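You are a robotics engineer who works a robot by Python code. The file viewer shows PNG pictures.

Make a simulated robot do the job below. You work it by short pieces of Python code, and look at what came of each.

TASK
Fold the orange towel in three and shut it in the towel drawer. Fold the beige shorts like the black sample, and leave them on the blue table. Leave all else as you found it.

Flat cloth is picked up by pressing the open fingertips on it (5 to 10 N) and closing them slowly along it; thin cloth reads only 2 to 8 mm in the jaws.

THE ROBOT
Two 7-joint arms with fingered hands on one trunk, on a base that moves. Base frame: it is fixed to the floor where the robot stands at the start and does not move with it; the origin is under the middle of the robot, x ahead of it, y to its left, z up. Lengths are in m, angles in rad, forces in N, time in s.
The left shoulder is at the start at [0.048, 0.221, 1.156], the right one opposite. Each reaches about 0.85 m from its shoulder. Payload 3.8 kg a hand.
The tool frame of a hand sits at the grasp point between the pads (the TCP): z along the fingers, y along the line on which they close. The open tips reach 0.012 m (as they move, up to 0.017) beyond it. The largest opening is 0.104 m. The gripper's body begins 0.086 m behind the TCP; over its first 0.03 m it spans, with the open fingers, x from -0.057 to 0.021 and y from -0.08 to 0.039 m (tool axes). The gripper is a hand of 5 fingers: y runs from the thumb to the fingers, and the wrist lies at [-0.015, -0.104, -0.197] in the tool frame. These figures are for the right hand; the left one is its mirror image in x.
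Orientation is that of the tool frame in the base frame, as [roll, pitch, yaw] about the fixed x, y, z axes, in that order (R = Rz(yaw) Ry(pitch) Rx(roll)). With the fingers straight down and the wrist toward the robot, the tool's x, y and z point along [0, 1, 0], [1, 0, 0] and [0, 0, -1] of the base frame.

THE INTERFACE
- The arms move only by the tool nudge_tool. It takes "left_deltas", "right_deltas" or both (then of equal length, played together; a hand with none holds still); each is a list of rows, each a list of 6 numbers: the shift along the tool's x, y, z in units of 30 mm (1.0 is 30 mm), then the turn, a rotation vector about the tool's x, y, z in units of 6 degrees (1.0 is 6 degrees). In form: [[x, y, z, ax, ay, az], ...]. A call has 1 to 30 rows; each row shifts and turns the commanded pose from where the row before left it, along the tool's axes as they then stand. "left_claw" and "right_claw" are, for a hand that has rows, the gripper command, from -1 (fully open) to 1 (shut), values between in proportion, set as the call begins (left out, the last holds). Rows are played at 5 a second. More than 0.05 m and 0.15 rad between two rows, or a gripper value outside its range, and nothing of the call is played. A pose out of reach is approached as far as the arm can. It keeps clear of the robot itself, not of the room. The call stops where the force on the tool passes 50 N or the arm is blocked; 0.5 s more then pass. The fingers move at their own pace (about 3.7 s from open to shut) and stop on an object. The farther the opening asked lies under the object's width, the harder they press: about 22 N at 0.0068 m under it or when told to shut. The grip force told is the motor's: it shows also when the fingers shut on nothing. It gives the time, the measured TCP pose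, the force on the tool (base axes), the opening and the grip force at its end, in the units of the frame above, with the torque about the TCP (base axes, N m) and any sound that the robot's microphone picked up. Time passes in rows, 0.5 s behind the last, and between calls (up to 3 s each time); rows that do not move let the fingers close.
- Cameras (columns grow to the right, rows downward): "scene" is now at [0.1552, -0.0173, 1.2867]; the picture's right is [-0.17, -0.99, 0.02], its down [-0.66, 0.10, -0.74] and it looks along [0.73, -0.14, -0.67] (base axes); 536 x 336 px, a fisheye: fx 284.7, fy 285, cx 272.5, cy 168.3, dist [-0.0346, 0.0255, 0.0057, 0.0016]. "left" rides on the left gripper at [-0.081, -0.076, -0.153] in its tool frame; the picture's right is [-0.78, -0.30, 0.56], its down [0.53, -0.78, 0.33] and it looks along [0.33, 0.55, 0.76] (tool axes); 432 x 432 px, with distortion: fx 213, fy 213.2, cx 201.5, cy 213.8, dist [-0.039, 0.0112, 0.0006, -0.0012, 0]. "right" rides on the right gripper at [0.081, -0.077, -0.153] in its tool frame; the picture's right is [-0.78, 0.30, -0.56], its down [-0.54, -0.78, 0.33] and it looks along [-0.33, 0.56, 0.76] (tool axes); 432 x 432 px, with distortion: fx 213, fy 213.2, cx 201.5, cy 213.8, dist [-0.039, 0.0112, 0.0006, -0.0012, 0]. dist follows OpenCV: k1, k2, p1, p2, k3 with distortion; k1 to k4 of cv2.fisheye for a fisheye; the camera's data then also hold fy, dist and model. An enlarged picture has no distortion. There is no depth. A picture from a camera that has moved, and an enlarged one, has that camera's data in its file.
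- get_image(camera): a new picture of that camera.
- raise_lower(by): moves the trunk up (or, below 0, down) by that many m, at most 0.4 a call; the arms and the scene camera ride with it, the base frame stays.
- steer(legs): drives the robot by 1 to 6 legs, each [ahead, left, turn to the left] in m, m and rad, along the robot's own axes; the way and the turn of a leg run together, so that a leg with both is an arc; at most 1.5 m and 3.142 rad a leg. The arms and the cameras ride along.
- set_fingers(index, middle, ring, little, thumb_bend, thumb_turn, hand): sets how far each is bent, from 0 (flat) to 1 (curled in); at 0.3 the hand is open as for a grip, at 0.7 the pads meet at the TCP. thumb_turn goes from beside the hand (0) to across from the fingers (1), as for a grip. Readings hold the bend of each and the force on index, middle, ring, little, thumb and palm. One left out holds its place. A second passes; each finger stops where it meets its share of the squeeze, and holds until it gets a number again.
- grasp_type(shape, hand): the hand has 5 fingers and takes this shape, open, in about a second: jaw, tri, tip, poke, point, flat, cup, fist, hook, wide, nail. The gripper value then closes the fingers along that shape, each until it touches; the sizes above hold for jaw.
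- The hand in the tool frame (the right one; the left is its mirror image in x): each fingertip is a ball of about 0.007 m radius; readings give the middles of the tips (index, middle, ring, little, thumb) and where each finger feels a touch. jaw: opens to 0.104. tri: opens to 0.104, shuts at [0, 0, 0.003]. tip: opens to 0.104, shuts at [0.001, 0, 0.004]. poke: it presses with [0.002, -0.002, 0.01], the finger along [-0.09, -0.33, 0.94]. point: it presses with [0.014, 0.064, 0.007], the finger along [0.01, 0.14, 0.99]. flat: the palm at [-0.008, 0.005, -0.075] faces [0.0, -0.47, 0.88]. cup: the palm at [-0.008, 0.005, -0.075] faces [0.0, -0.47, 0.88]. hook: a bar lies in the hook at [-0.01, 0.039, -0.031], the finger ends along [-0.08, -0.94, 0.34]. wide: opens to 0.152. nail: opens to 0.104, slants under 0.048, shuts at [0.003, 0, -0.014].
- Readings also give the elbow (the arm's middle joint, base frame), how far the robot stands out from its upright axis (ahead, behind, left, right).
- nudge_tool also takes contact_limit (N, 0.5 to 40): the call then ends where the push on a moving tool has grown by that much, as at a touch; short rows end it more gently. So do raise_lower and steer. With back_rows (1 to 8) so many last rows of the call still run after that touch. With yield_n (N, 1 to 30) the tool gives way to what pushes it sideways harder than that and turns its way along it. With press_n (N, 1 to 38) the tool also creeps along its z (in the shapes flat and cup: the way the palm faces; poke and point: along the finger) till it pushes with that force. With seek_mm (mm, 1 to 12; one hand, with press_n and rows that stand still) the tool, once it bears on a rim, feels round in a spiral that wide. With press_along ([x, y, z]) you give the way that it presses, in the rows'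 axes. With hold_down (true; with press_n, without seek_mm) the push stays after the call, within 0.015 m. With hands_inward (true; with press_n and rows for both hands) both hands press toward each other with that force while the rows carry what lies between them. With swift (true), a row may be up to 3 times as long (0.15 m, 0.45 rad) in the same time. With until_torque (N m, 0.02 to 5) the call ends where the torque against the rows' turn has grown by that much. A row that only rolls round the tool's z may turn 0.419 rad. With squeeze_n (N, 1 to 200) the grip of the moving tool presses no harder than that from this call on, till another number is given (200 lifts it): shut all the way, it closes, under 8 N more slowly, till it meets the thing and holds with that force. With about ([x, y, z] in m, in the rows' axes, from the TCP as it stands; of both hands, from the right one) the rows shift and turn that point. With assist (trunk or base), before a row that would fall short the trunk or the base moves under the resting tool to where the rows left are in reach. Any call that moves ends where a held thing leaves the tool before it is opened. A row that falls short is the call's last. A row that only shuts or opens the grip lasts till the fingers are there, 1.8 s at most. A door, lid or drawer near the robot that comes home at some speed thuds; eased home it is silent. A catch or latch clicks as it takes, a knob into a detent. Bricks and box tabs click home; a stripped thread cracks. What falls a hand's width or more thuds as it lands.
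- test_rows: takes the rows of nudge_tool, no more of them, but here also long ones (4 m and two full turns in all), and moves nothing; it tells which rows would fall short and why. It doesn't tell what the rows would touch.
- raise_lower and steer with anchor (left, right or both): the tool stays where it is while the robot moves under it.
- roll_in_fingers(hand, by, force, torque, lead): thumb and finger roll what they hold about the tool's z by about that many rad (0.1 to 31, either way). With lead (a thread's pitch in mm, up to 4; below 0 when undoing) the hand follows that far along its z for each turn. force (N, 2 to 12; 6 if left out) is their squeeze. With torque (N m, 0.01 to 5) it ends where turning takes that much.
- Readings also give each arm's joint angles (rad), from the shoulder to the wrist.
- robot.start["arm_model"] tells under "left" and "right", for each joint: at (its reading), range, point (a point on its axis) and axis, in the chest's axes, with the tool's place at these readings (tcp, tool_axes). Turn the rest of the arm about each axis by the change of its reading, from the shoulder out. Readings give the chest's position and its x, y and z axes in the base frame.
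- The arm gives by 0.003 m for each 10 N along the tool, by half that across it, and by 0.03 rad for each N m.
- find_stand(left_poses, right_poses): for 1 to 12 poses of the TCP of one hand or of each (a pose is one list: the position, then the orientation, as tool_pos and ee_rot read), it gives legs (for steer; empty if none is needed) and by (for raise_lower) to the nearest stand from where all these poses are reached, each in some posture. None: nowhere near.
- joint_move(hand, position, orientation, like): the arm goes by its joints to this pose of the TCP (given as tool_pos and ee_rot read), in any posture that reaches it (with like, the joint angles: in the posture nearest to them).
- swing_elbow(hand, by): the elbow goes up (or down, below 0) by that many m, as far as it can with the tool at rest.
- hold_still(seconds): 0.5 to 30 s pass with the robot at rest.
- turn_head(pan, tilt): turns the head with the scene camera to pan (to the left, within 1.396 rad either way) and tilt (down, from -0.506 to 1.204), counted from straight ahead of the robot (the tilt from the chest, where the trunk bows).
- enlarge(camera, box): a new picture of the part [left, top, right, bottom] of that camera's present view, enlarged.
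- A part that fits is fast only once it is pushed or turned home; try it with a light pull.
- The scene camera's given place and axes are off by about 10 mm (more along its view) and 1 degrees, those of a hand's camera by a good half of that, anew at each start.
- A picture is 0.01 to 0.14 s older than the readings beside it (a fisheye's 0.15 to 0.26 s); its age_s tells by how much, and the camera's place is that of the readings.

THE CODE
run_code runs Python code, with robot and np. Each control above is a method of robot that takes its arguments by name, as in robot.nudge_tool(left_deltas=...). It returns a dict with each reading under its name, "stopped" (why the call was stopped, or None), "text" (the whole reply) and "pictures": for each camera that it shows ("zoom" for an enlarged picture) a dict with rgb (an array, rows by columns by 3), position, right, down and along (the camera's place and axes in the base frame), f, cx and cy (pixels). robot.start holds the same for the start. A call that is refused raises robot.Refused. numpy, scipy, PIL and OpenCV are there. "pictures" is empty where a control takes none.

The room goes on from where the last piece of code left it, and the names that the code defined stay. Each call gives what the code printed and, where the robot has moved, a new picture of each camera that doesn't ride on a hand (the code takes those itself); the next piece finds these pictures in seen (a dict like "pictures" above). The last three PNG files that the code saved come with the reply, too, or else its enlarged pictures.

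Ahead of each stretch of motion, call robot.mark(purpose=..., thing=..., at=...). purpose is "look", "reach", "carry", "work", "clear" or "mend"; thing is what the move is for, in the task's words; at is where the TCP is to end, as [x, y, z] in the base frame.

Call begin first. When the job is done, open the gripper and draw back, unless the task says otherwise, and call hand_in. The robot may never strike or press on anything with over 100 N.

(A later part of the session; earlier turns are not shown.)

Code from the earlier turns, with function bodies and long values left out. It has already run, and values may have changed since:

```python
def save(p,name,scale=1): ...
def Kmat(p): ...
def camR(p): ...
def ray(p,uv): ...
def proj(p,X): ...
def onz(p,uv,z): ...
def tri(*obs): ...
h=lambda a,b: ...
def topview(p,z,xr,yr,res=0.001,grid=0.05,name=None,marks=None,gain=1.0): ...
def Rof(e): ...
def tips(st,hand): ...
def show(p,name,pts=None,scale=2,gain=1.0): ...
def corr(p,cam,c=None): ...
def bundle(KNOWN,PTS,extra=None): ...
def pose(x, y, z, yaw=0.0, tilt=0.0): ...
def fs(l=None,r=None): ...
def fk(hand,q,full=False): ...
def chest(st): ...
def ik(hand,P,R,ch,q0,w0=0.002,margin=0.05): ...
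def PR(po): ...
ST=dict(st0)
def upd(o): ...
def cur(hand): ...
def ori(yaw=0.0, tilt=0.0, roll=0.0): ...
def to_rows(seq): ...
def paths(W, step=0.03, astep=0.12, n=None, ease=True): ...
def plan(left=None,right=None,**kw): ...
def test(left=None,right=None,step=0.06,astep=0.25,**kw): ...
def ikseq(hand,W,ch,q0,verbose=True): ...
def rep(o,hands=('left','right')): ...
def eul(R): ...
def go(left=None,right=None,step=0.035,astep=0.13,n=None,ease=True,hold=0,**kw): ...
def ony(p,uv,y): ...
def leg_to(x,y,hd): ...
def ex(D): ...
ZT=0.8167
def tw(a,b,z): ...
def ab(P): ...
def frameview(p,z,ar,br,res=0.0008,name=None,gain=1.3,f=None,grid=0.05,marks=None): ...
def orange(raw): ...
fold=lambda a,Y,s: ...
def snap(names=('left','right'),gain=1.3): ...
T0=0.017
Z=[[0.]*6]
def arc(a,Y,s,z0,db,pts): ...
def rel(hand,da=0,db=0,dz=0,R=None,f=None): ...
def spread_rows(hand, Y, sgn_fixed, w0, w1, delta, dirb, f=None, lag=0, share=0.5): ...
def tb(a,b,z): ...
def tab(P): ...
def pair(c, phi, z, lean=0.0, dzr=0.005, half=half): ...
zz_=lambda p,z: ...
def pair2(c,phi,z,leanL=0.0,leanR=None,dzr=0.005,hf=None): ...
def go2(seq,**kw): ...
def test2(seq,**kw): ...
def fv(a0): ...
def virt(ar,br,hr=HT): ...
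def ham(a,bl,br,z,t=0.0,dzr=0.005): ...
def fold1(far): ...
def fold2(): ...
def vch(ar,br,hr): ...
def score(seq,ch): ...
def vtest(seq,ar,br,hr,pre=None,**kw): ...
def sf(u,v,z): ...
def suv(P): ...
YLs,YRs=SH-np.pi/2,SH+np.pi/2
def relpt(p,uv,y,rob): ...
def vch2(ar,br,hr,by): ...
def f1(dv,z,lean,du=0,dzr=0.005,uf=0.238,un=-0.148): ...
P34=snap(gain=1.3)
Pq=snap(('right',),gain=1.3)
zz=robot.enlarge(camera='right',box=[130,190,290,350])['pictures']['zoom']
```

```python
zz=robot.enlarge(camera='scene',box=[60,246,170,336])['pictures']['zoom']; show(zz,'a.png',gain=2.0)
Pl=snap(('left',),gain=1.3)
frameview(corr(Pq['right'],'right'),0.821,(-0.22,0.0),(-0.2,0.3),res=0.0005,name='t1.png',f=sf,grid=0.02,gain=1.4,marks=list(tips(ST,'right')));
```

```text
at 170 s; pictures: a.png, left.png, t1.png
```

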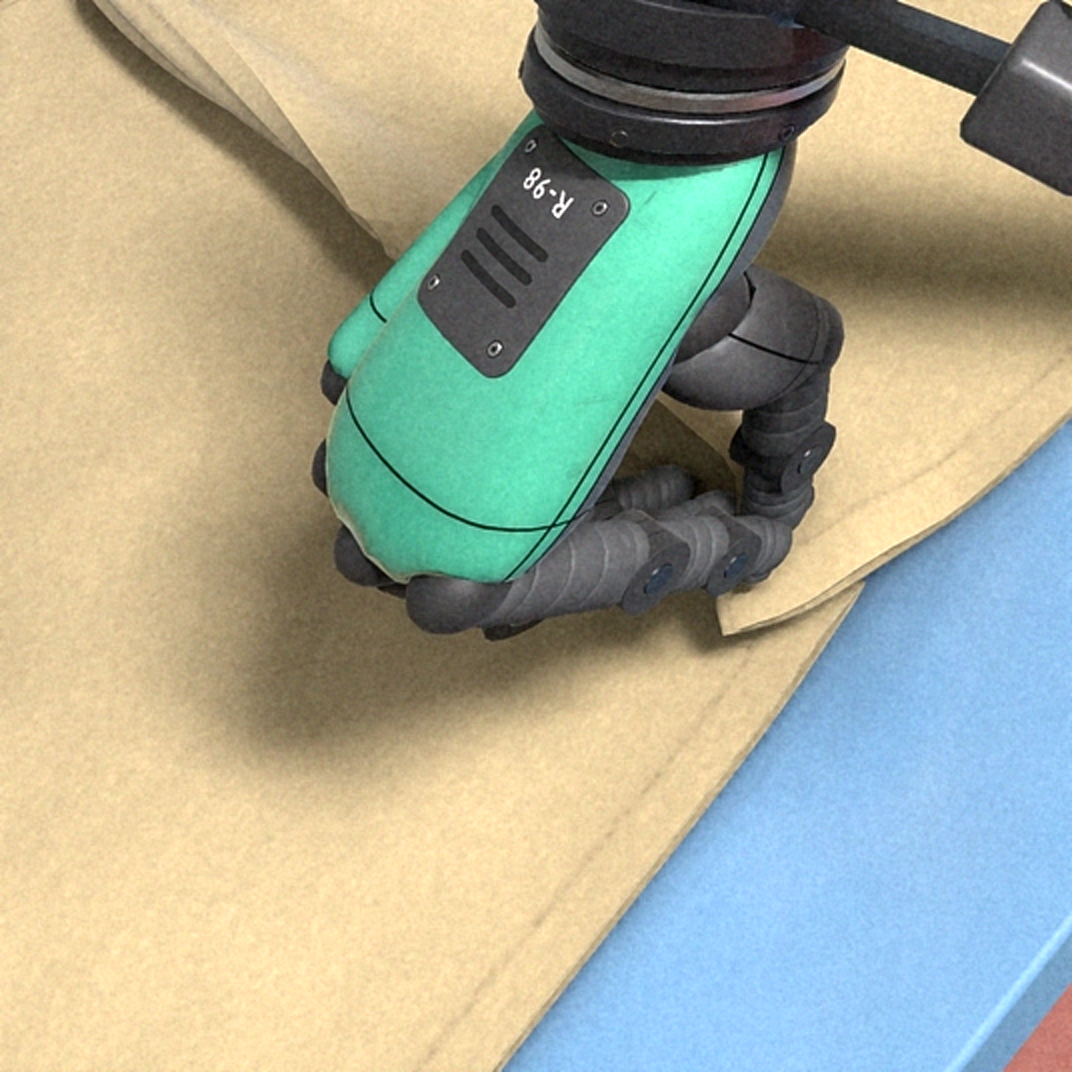

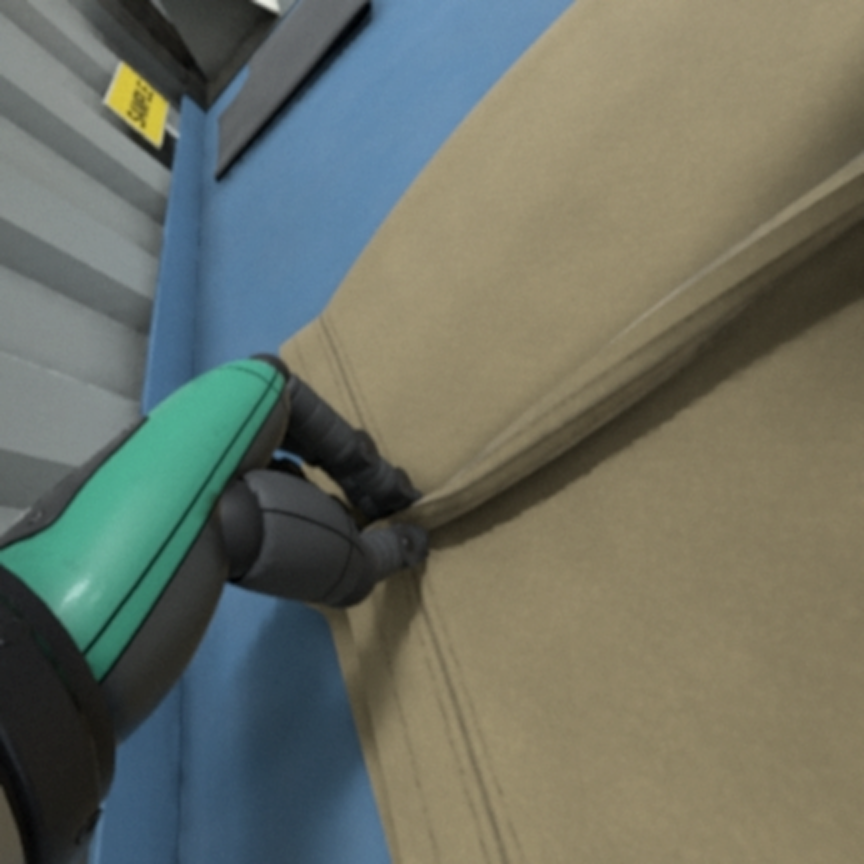

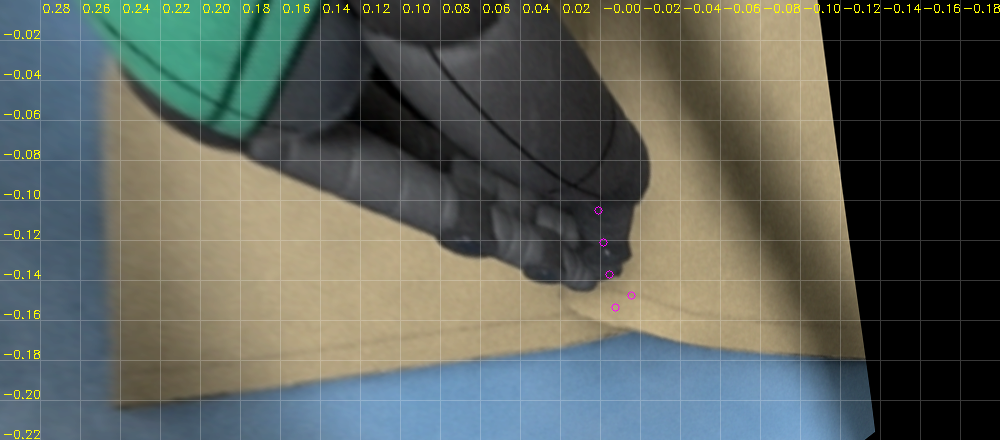

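```python
o=go(right=[(sf(-0.150,0.014,0.85),ori(YRs,T0))],n=2,ease=False)
o=rep(robot.grasp_type(shape='jaw',hand='right'),hands=['right'])
Pq=snap(('right',),gain=1.3)
zz=robot.enlarge(camera='right',box=[130,170,290,330])['pictures']['zoom']; show(zz,'a.png',gain=1.5)
frameview(corr(Pq['right'],'right'),0.821,(-0.22,0.05),(-0.2,0.3),res=0.0005,name='t1.png',f=sf,grid=0.02,gain=1.4,marks=list(tips(ST,'right')));
```

```text
t 171.0 stopped: None
  right pos [0.901, 0.2776, 0.8499] rot [3.126, -0.002, 3.094] F [1.0, -0.5, -0.1] w 0.0004 grip 22.4 ff [0.0, 0.0, 0.0, 0.0, 0.0, 0.0]
   > right joints allow a turn about the tool's z of [2.443, -0.873]
t 171.9 stopped: None
  right pos [0.9008, 0.2775, 0.85] rot [3.126, -0.002, 3.094] F [0.0, -0.3, -0.1] w 0.0945 grip 0.0 ff [0.0, 0.1, 0.1, 0.0, 0.1, 0.0]
at 172 s; pictures: scene, right.png, a.png, t1.png
```

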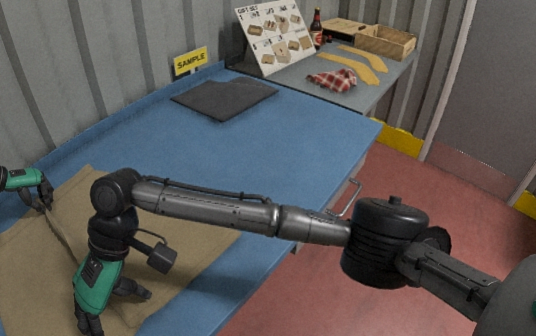

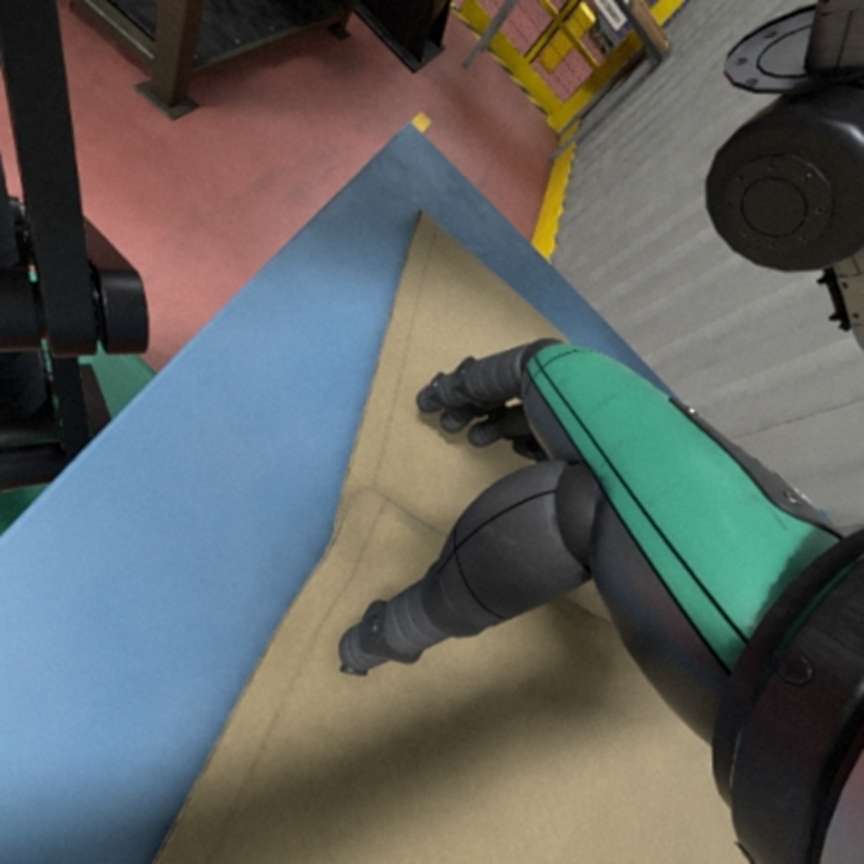

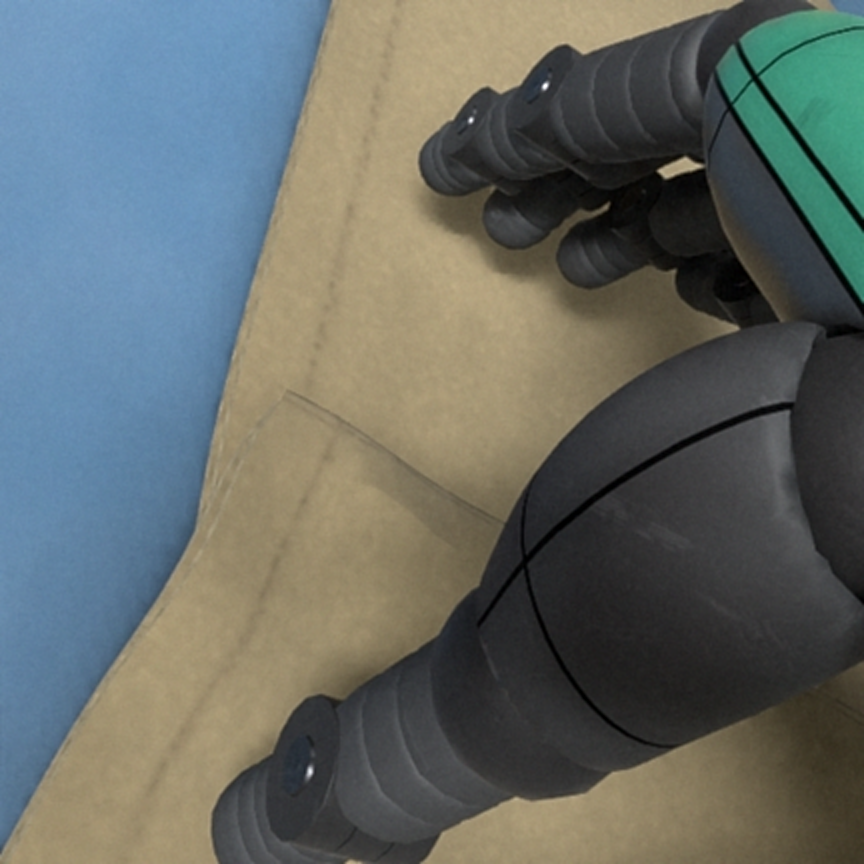

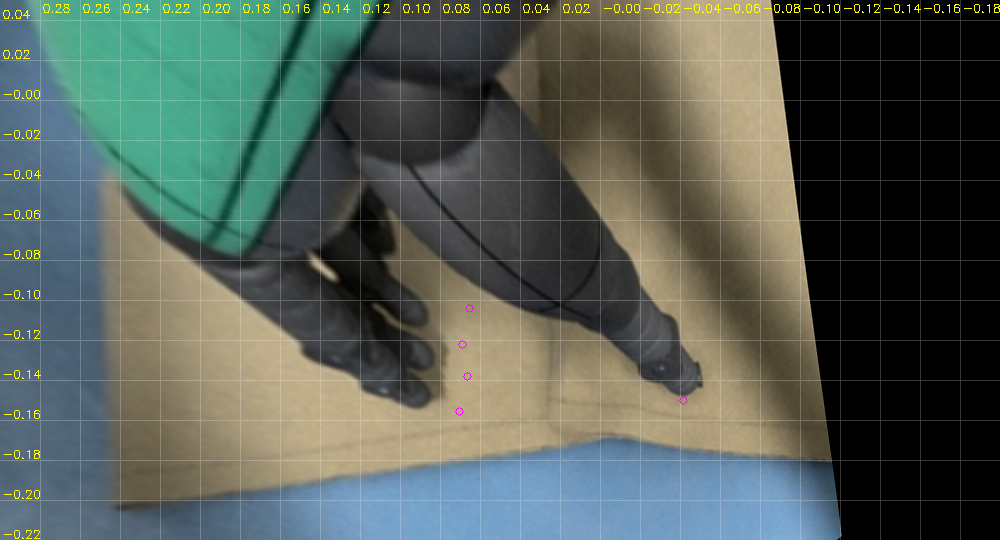

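```python
cl=1-2*0.036/0.104
o=go(right=[(sf(-0.14,-0.003,0.846),ori(YRs,T0-0.005))],n=9,ease=False,hold=2,right_claw=cl)
o=go(right=[(sf(-0.14,-0.003,0.838),ori(YRs,T0-0.005))],n=1,hold=6,press_n=8)
print(o['right_wrist_torque'],suv(tips(ST,'right')),tips(ST,'right')[:,2])
Pq=snap(('right',),gain=1.3)
zz=robot.enlarge(camera='right',box=[150,200,260,310])['pictures']['zoom']; show(zz,'a.png',gain=1.5)
```

```text
t 175.2 stopped: None
  right pos [0.9105, 0.2601, 0.8462] rot [3.126, -0.002, 3.102] F [0.0, 0.0, 0.0] w 0.0355 grip 0.0 ff [0.0, 0.1, 0.0, 0.1, 0.0, 0.1]
   > left_mean force [-1.21, 0.77, 8.83]
   > right_mean force [-0.1, -0.09, -0.11]
   > right joints allow a turn about the tool's z of [2.443, -0.873]
t 177.1 stopped: None
  right pos [0.9104, 0.2609, 0.8352] rot [3.135, 0.008, 3.093] F [0.6, -0.4, 6.3] w 0.0363 grip 0.1 ff [0.1, 0.0, 0.0, 0.1, 0.1, 0.0]
   > left_mean force [-0.38, 0.59, 8.42]
   > right_mean force [0.03, -0.61, 7.9]
   > right joints allow a turn about the tool's z of [2.618, -0.873]
[0.02, -0.01, -0.03] [[-0.1451  0.0226]
 [-0.1296  0.0224]
 [-0.1125  0.0232]
 [-0.0977  0.0257]
 [-0.1392 -0.0273]] [0.8317 0.8311 0.8361 0.8482 0.8321]
at 177 s; pictures: scene, right.png, a.png
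```

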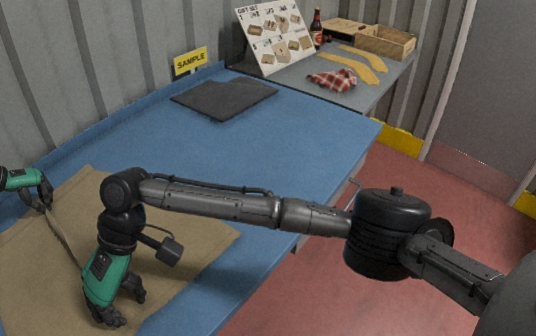

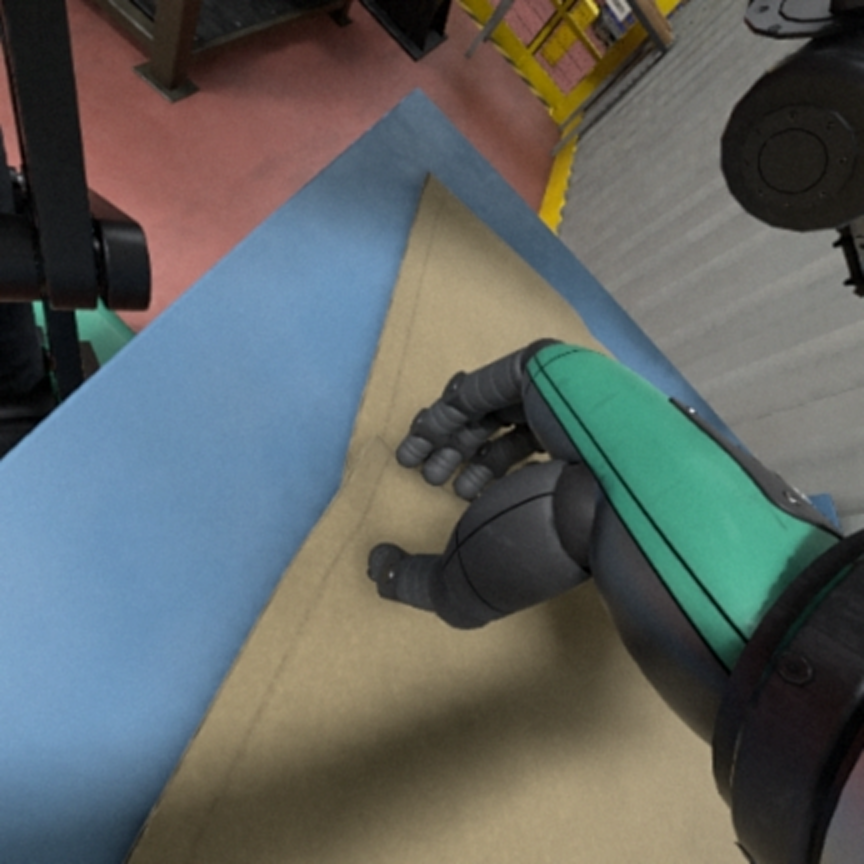

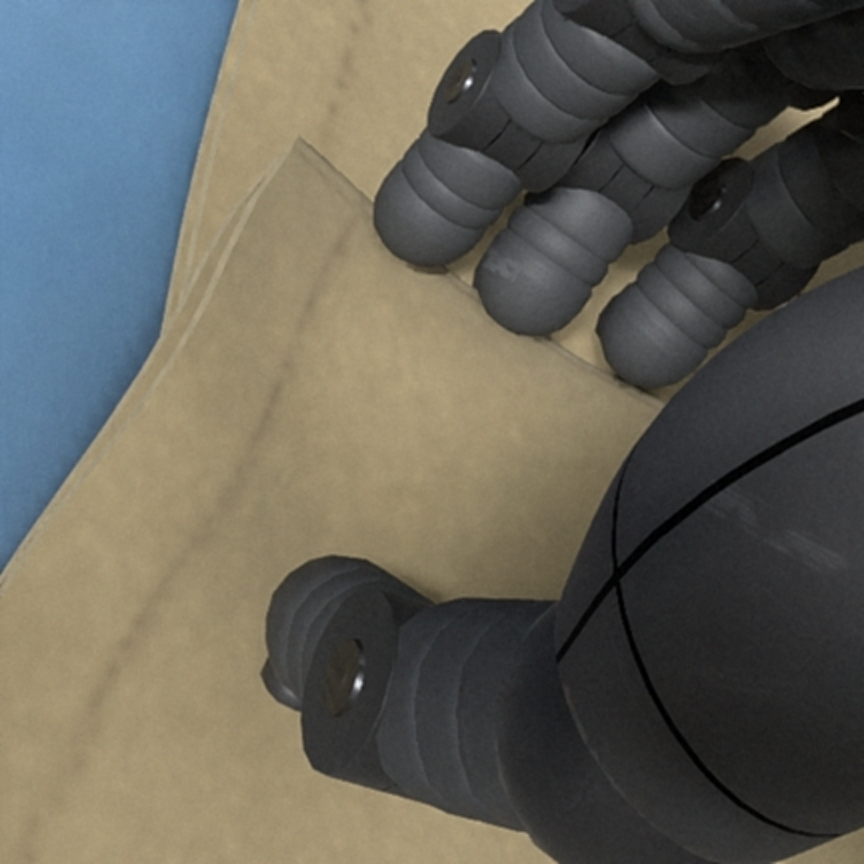

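```python
o=rep(robot.nudge_tool(right_deltas=Z*8,right_claw=1,press_n=8),hands=['right'])
print(o['right_fingertips'])
Pq=snap(('right',),gain=1.3)
zz=robot.enlarge(camera='right',box=[150,200,260,310])['pictures']['zoom']; show(zz,'a.png',gain=1.5)
```

```text
t 180.6 stopped: None
  right pos [0.9105, 0.2611, 0.8373] rot [3.129, 0.01, 3.094] F [0.0, 0.4, 7.8] w 0.0 grip 22.0 ff [0.1, 0.1, 0.1, 0.1, 0.0, 0.1]
   > left_mean force [-0.59, 0.55, 8.42]
   > right_mean force [1.26, 0.21, 8.3]
   > right joints allow a turn about the tool's z of [2.618, -0.873]
[[0.0055, 0.002, 0.0041], [-0.0101, 0.0064, 0.0055], [-0.028, 0.0006, 0.0011], [-0.0424, 0.0022, -0.0134], [-0.0012, -0.0146, 0.0042]]
at 181 s; pictures: scene, right.png, a.png
```

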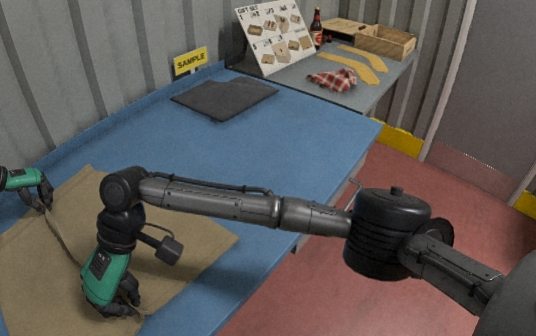

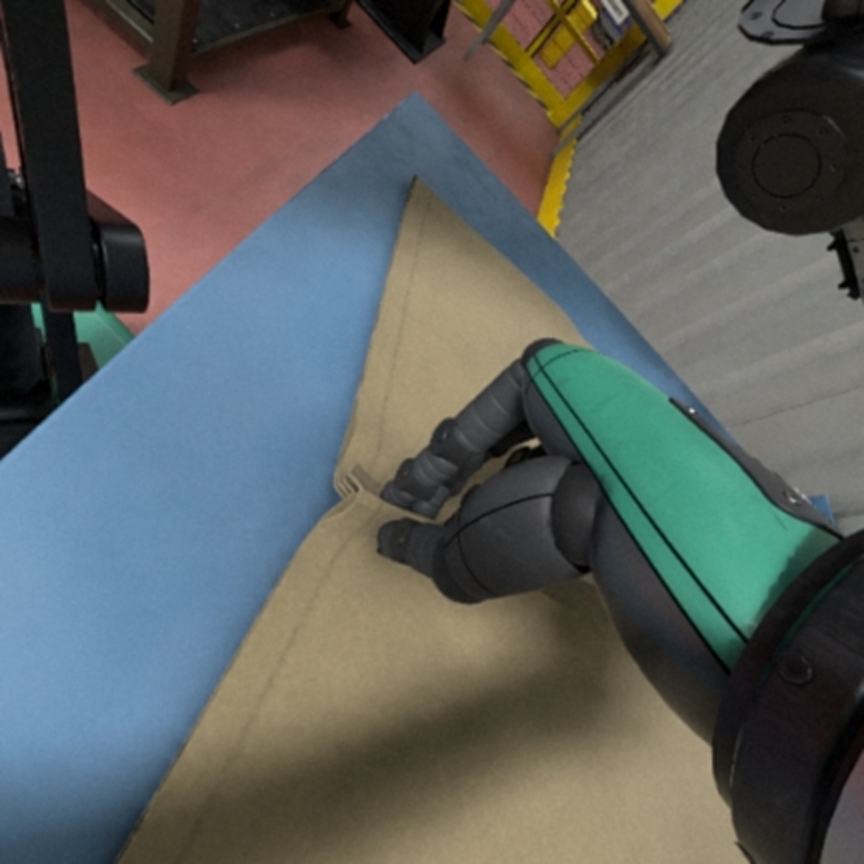

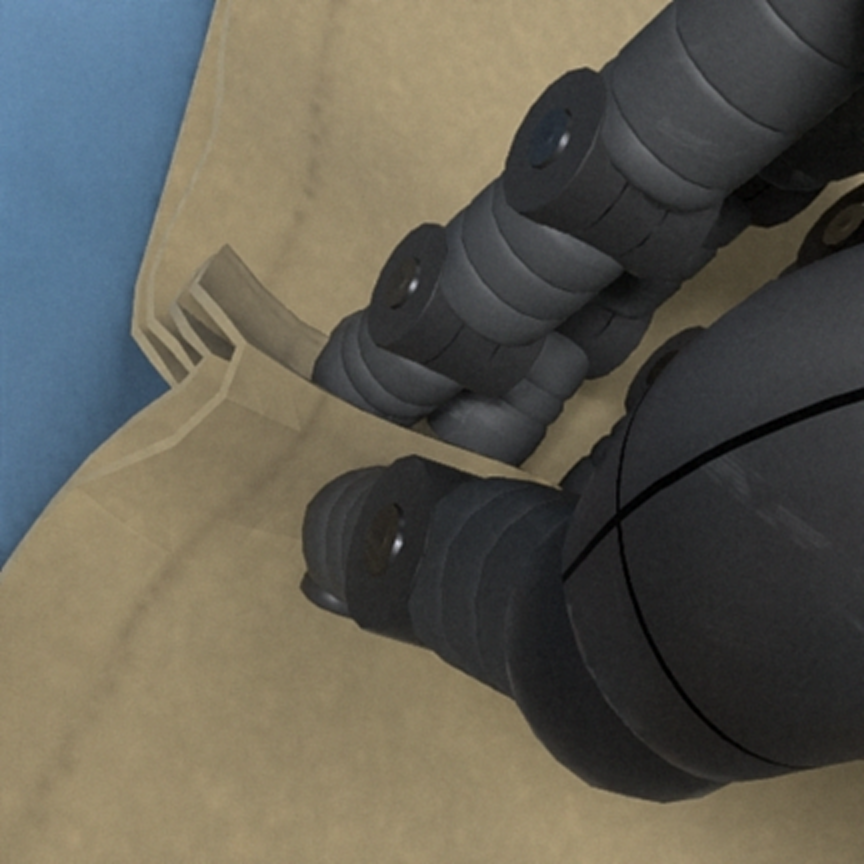

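```python
def f1(dv,z,lean,du=0,dzr=0.006,uf=0.238,un=-0.1385,dn=-0.003): return (sf(uf+du,dv+0.005,z),ori(YLs,T0+lean)),(sf(un+du,dv+dn,z+dzr),ori(YRs,T0-lean))
robot.mark(purpose='work',thing='beige shorts',at=[float(x) for x in f1(-0.21,1.10,0.25,-0.025)[0][0]])
o=go2([f1(-0.008,0.855,0.03,-0.001),f1(-0.04,0.90,0.1,-0.006)],step=0.02)
P35=snap(gain=1.3)
```

```text
t 182.9 stopped: None
  left pos [1.2811, 0.2118, 0.8942] rot [3.024, 0.007, -0.044] F [-0.5, 0.2, -0.3] w 0.0 grip 22.3 ff [0.0, 0.0, 0.1, 0.0, 0.0, 0.1]
  right pos [0.9037, 0.2205, 0.9017] rot [-3.054, -0.01, 3.095] F [1.0, 0.0, -0.6] w 0.0 grip 22.1 ff [0.0, 0.0, 0.0, 0.0, 0.0, 0.0]
   > left joints allow a turn about the tool's z of [0.524, -3.142]
   > right joints allow a turn about the tool's z of [3.142, -1.222]
at 183 s; pictures: scene, left.png, right.png
```

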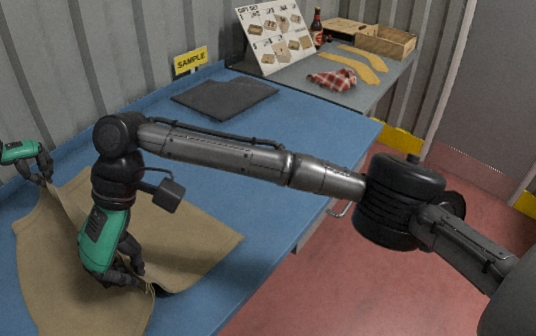

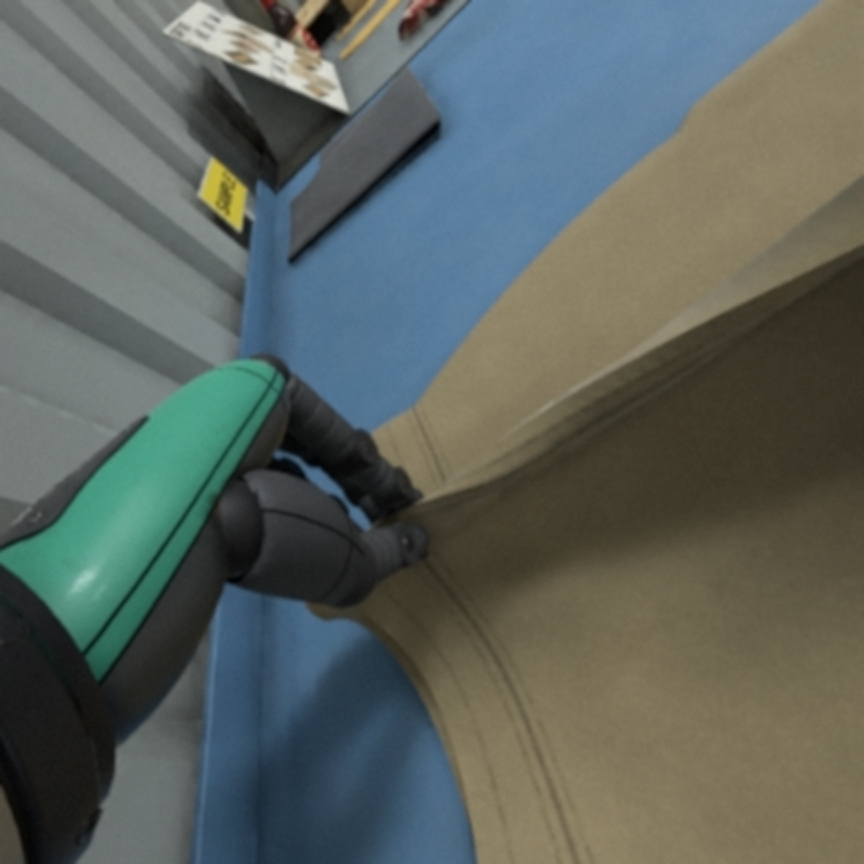

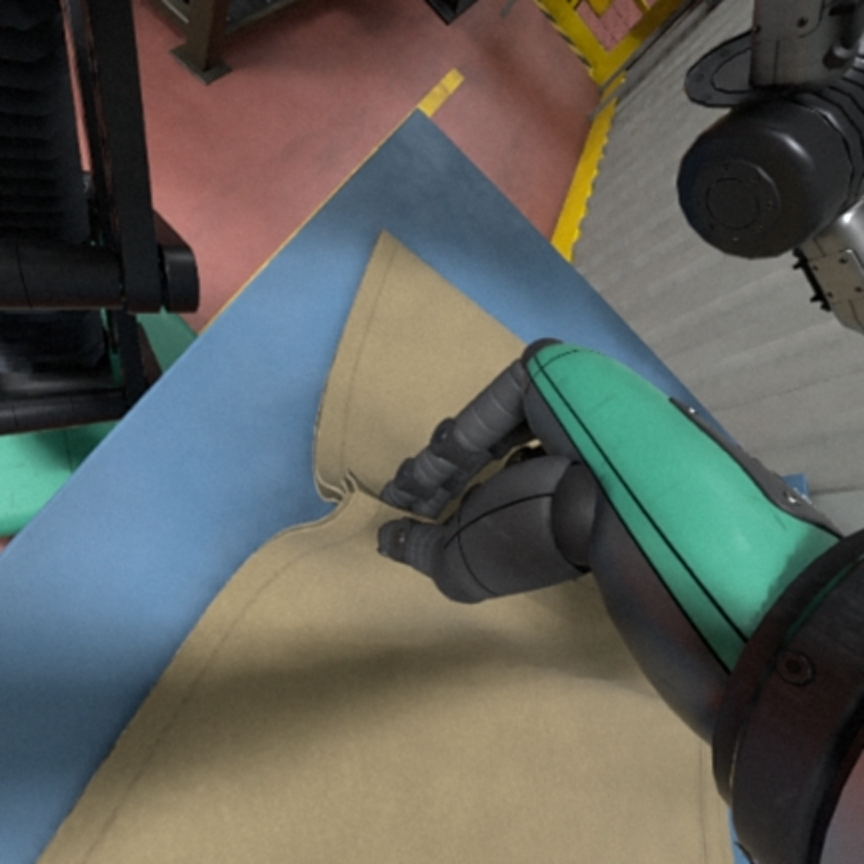

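```python
rep(ST,('left','right'))
p=robot.get_image(camera='scene')['pictures']['scene']
show(p,'scene_now.png')
```

```text
t 182.9 stopped: None
  left pos [1.2811, 0.2118, 0.8942] rot [3.024, 0.007, -0.044] F [-0.5, 0.2, -0.3] w 0.0 grip 22.3 ff [0.0, 0.0, 0.1, 0.0, 0.0, 0.1]
  right pos [0.9037, 0.2205, 0.9017] rot [-3.054, -0.01, 3.095] F [1.0, 0.0, -0.6] w 0.0 grip 22.1 ff [0.0, 0.0, 0.0, 0.0, 0.0, 0.0]
   > left joints allow a turn about the tool's z of [0.524, -3.142]
   > right joints allow a turn about the tool's z of [3.142, -1.222]
   > left_mean force [-0.59, 0.55, 8.42]
   > right_mean force [1.26, 0.21, 8.3]
   > right_touch [[0.0025, 0.009, 0.0108], [-0.0075, 0.014, 0.0077], None, None, None]
   > stopped in row 9 (right hand) the force on the tool changed by as much as was asked; the commanded pose now lies on the row's line, as far along as the tool got
   > heard thud
at 183 s; pictures: scene_now.png
```

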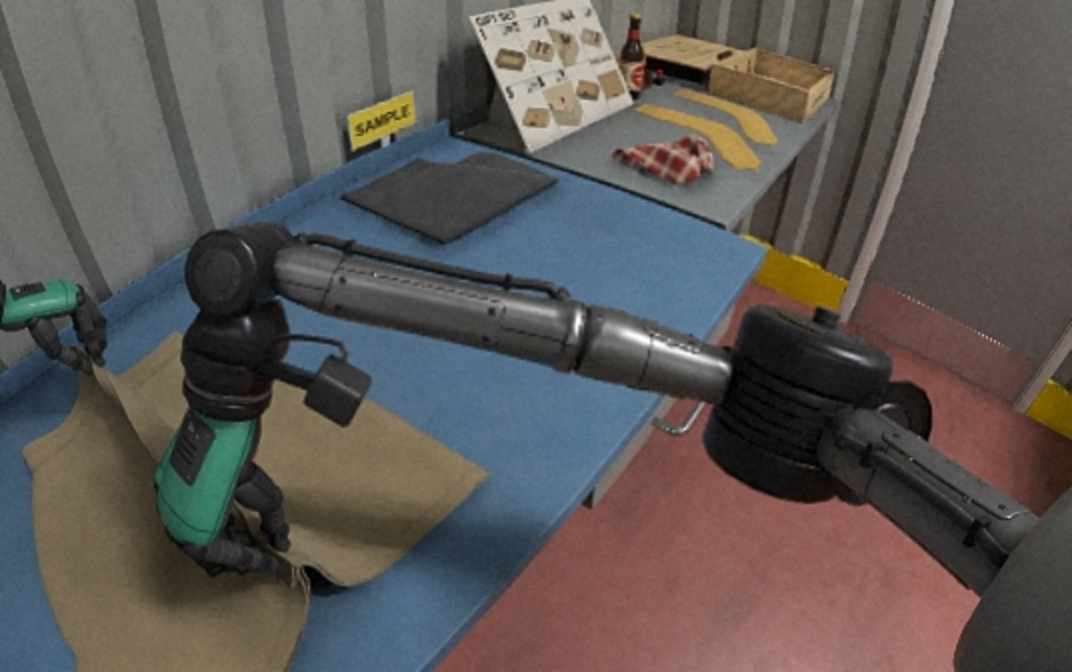

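```python
seq=[f1(-0.10,0.97,0.2,-0.015),f1(-0.21,1.10,0.25,-0.025),f1(-0.08,0.97,0.35,-0.025),f1(0.05,0.848,0.45,-0.025)]
r=test2(seq)
print(r)
print(sf(0,0,0),sf(0.238,0,0),tab(sf(0.238-0.025,-0.21,1.1)),tab(sf(-0.1385-0.025,-0.21,1.1)))
```

```text
every row is in reach
[1.0498 0.2571 0.    ] [1.2876 0.2466 0.    ] [0.4982 0.3532] [0.122  0.3381]
at 183 s; pictures: scene
```

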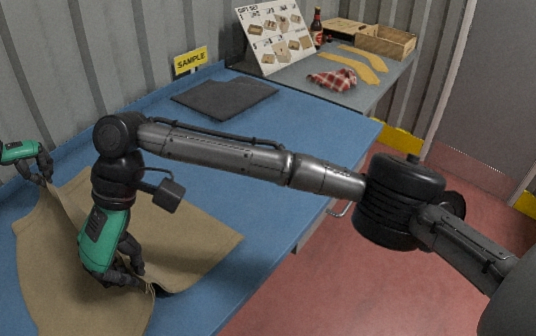

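```python
robot.mark(purpose='work',thing='beige shorts',at=[float(x) for x in seq[1][1][0]])
o=go2(seq[:2],step=0.025)
P=snap()
p=robot.get_image(camera='scene')['pictures']['scene']; show(p,'scene_now.png')
```

```text
t 185.9 stopped: None
  left pos [1.2523, 0.0425, 1.0999] rot [2.878, 0.002, -0.051] F [-0.6, -0.2, -1.1] w 0.0 grip 22.0 ff [0.0, 0.1, 0.1, 0.0, 0.0, 0.0]
  right pos [0.8769, 0.0504, 1.1058] rot [-2.911, 0.002, 3.099] F [0.6, -0.1, -1.4] w 0.0 grip 22.0 ff [0.0, 0.0, 0.1, 0.0, 0.1, 0.1]
   > left joints allow a turn about the tool's z of [0.175, -2.269]
   > right joints allow a turn about the tool's z of [4.363, -1.047]
at 188 s; pictures: scene, left.png, right.png, scene_now.png
```

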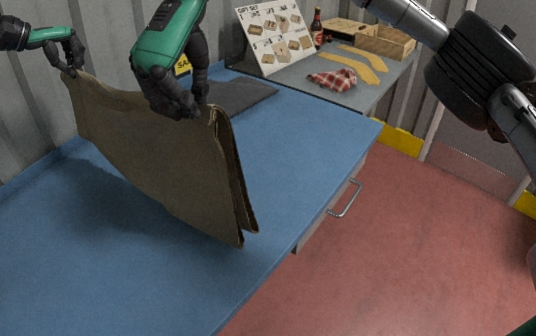

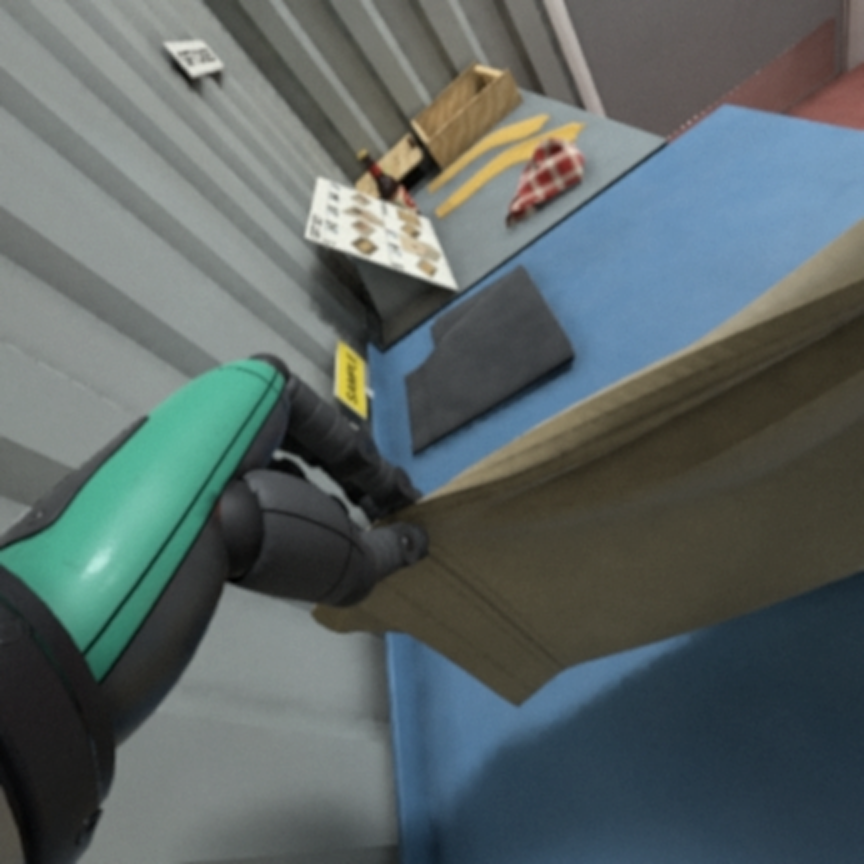

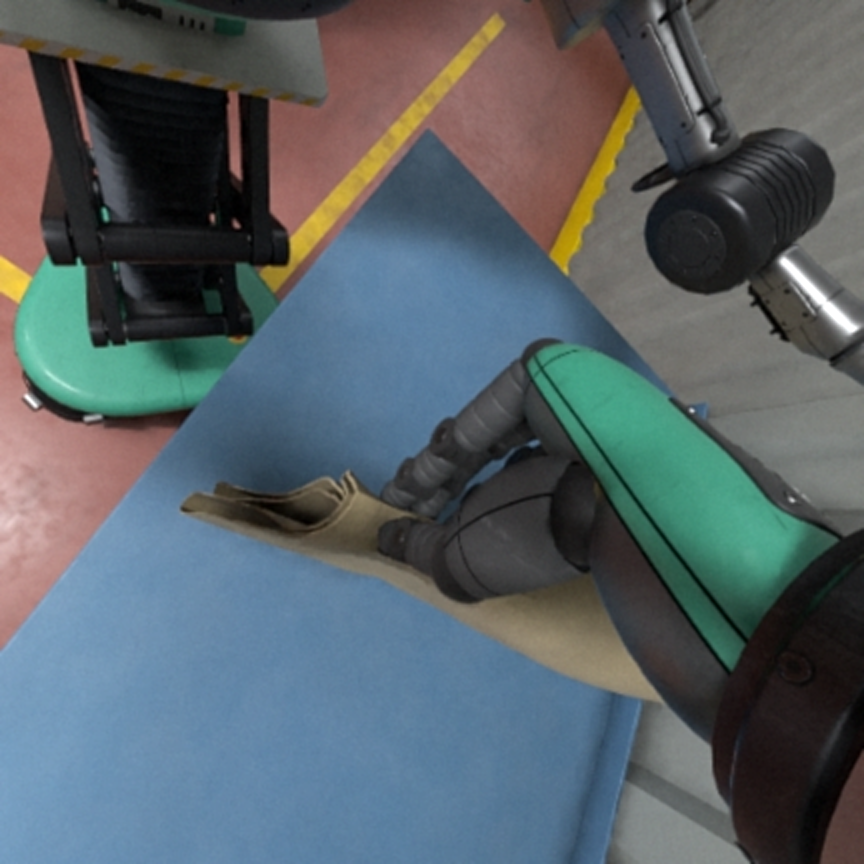

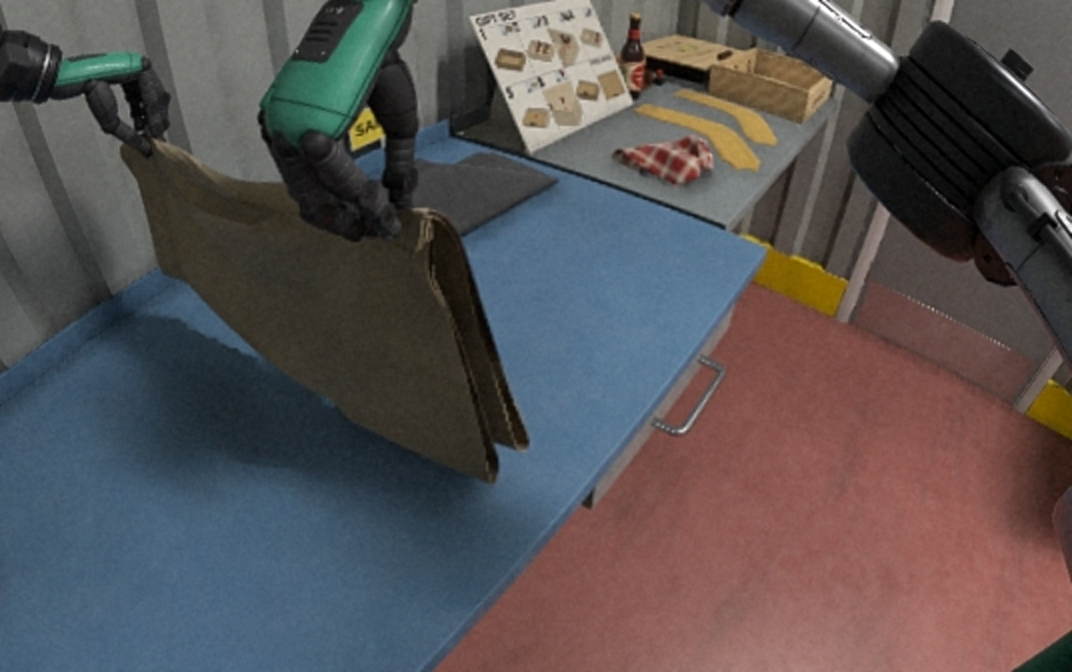

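```python
ps=corr(p,'scene'); pr=corr(P['right'],'right'); pl=corr(P['left'],'left')
for nm,a_,b_ in (('Lleg',(492,481),(218,486)),('Rleg',(526,447),(182,510))):
    try:
        X=tri([(ps,h(*a_)),(pr,h(*b_))]); print(nm,X)
    except Exception as e: print(e)
```

```text
setting an array element with a sequence. The requested array has an inhomogeneous shape after 1 dimensions. The detected shape was (2,) + inhomogeneous part.
setting an array element with a sequence. The requested array has an inhomogeneous shape after 1 dimensions. The detected shape was (2,) + inhomogeneous part.
at 188 s; pictures: none, as the robot has not moved
```

```python
for nm,a_,b_ in (('Lleg',(492,481),(218,486)),('Rleg',(526,447),(182,510))):
    X,res=tri((ps,h(*a_)),(pr,h(*b_))); print(nm,X,res,suv(X),X[2]-ZT)
X,res=tri((ps,h(162,273)),(pl,h(520,705))); print('waist',X,res,suv(X),X[2]-ZT)
X,res=tri((ps,h(121,150)),(pl,h(314,612))); print('waist top',X,res,suv(X),X[2]-ZT)
print(suv(ST['left_tool_pos']),suv(ST['right_tool_pos']))
print(tips(ST,'left'),tips(ST,'right'))
```

```text
Lleg [0.8193 0.0371 0.8504] [0.0009 0.0009] [-0.2205 -0.23  ] 0.03366170352762232
Rleg [0.8028 0.0069 0.8789] [0.0009 0.0009] [-0.2356 -0.261 ] 0.062171705826119195
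waist [1.2976 0.0809 0.9264] [0.0026 0.0026] [ 0.2554 -0.165 ] 0.10967764370975519
waist top [1.3117 0.0652 1.0923] [0.004 0.004] [ 0.2702 -0.1801] 0.27559713170999656
[ 0.2118 -0.2054] [-0.1635 -0.2142]
[[1.2454 0.0396 1.0963]
 [1.2619 0.038  1.0971]
 [1.2803 0.0399 1.0986]
 [1.2943 0.0424 1.1122]
 [1.2538 0.0541 1.0945]] [[0.8715 0.0516 1.1013]
 [0.8887 0.0533 1.1001]
 [0.9049 0.0516 1.1043]
 [0.9195 0.0538 1.1184]
 [0.8777 0.0351 1.1049]]
at 188 s; pictures: none, as the robot has not moved
```

```python
seqL=[f1(-0.08,0.975,0.35,-0.022),f1(0.055,0.850,0.45,-0.02)]
print(test2(seqL))
robot.mark(purpose='work',thing='beige shorts',at=[float(x) for x in seqL[1][1][0]])
o=go2(seqL,step=0.022)
P=snap()
p=robot.get_image(camera='scene')['pictures']['scene']; show(p,'scene_now.png')
```

```text
every row is in reach
t 194.2 stopped: None
  left pos [1.2694, 0.307, 0.8492] rot [2.67, 0.0, -0.04] F [-0.4, -0.4, -0.1] w 0.0 grip 21.5 ff [0.0, 0.0, 0.0, 0.0, 0.0, 0.1]
  right pos [0.8934, 0.3158, 0.8552] rot [-2.705, -0.003, 3.098] F [0.3, -0.5, -0.4] w 0.0 grip 22.5 ff [0.0, 0.0, 0.0, 0.0, 0.0, 0.0]
   > left joints allow a turn about the tool's z of [0.873, -2.967]
   > right joints allow a turn about the tool's z of [1.92, -0.349]
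at 194 s; pictures: scene, left.png, right.png, scene_now.png
```

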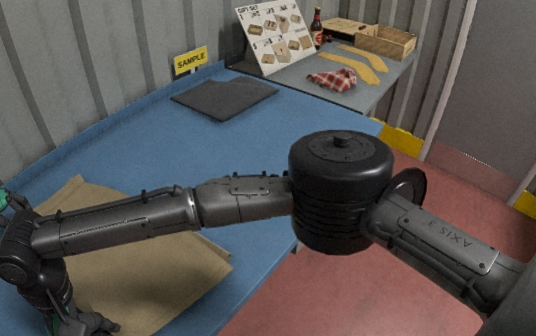

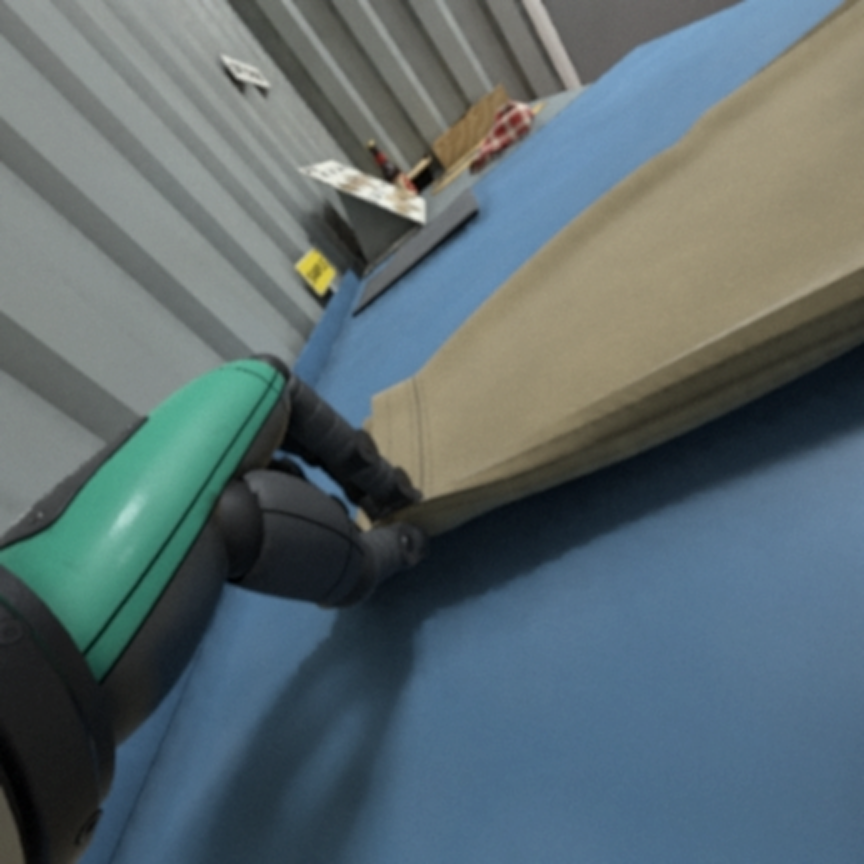

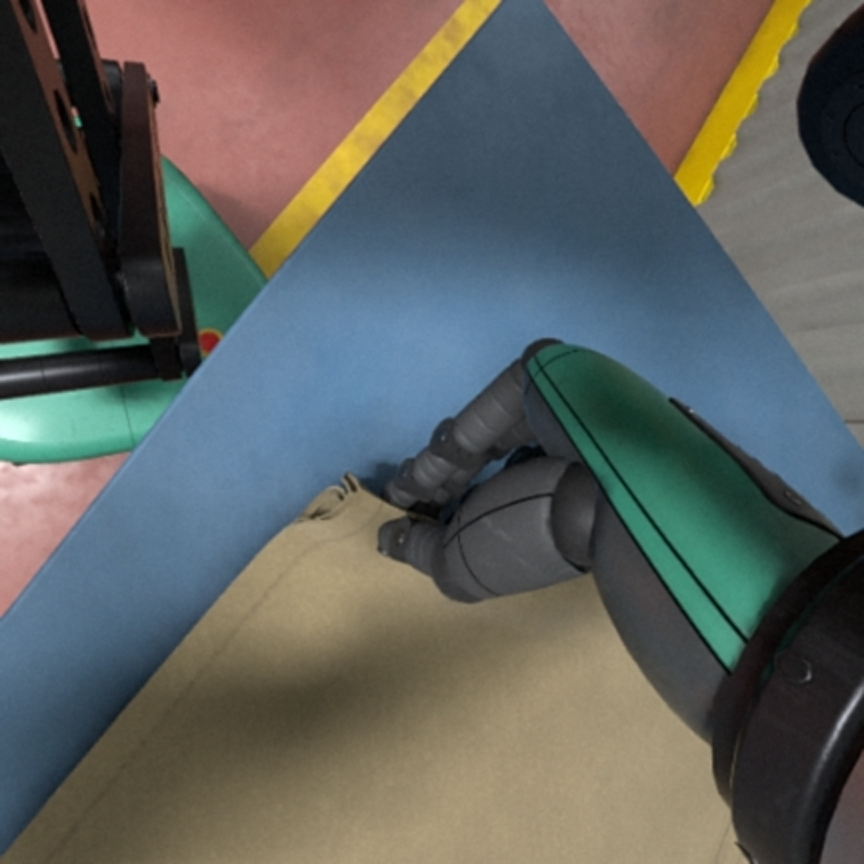

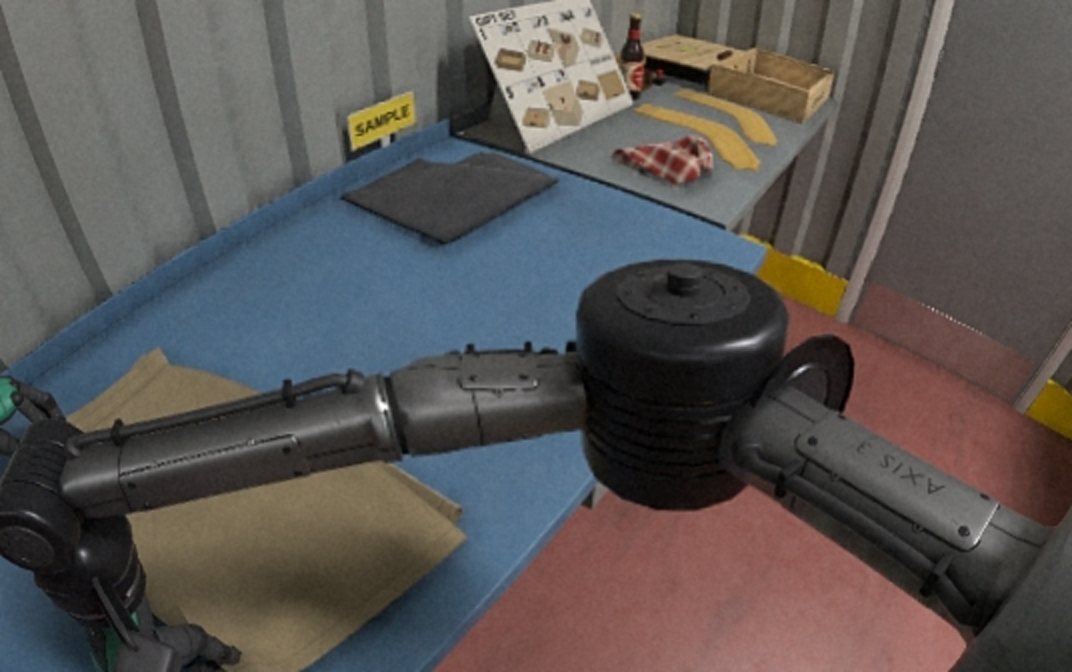

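```python
cl=1-2*0.04/0.104
a0=f1(0.055,0.850,0.45,-0.02); a1=f1(0.058,0.851,0.45,-0.02); a2=f1(0.10,0.93,0.3,-0.02)
print(test2([a1,a2]))
rows=plan([a1[0],a2[0]],[a1[1],a2[1]],step=0.018,astep=0.13,n=None,ease=True)
for k in rows: rows[k]=[[0.]*6]*6+rows[k]
robot.mark(purpose='clear',thing='beige shorts',at=[float(x) for x in a2[1][0]])
o=rep(robot.nudge_tool(**rows,left_claw=cl,right_claw=cl))
P=snap()
```

```text
every row is in reach
t 198.1 stopped: None
  left pos [1.2724, 0.3529, 0.9301] rot [2.83, -0.005, -0.044] F [0.1, -0.1, -0.2] w 0.0407 grip 0.1 ff [0.0, 0.0, 0.0, 0.0, 0.0, 0.0]
  right pos [0.895, 0.3609, 0.9368] rot [-2.859, 0.004, 3.101] F [0.1, -0.3, -0.1] w 0.0399 grip 0.1 ff [0.0, 0.0, 0.0, 0.0, 0.0, 0.0]
   > left joints allow a turn about the tool's z of [0.873, -4.014]
   > right joints allow a turn about the tool's z of [0.873, -0.175]
at 198 s; pictures: scene, left.png, right.png
```

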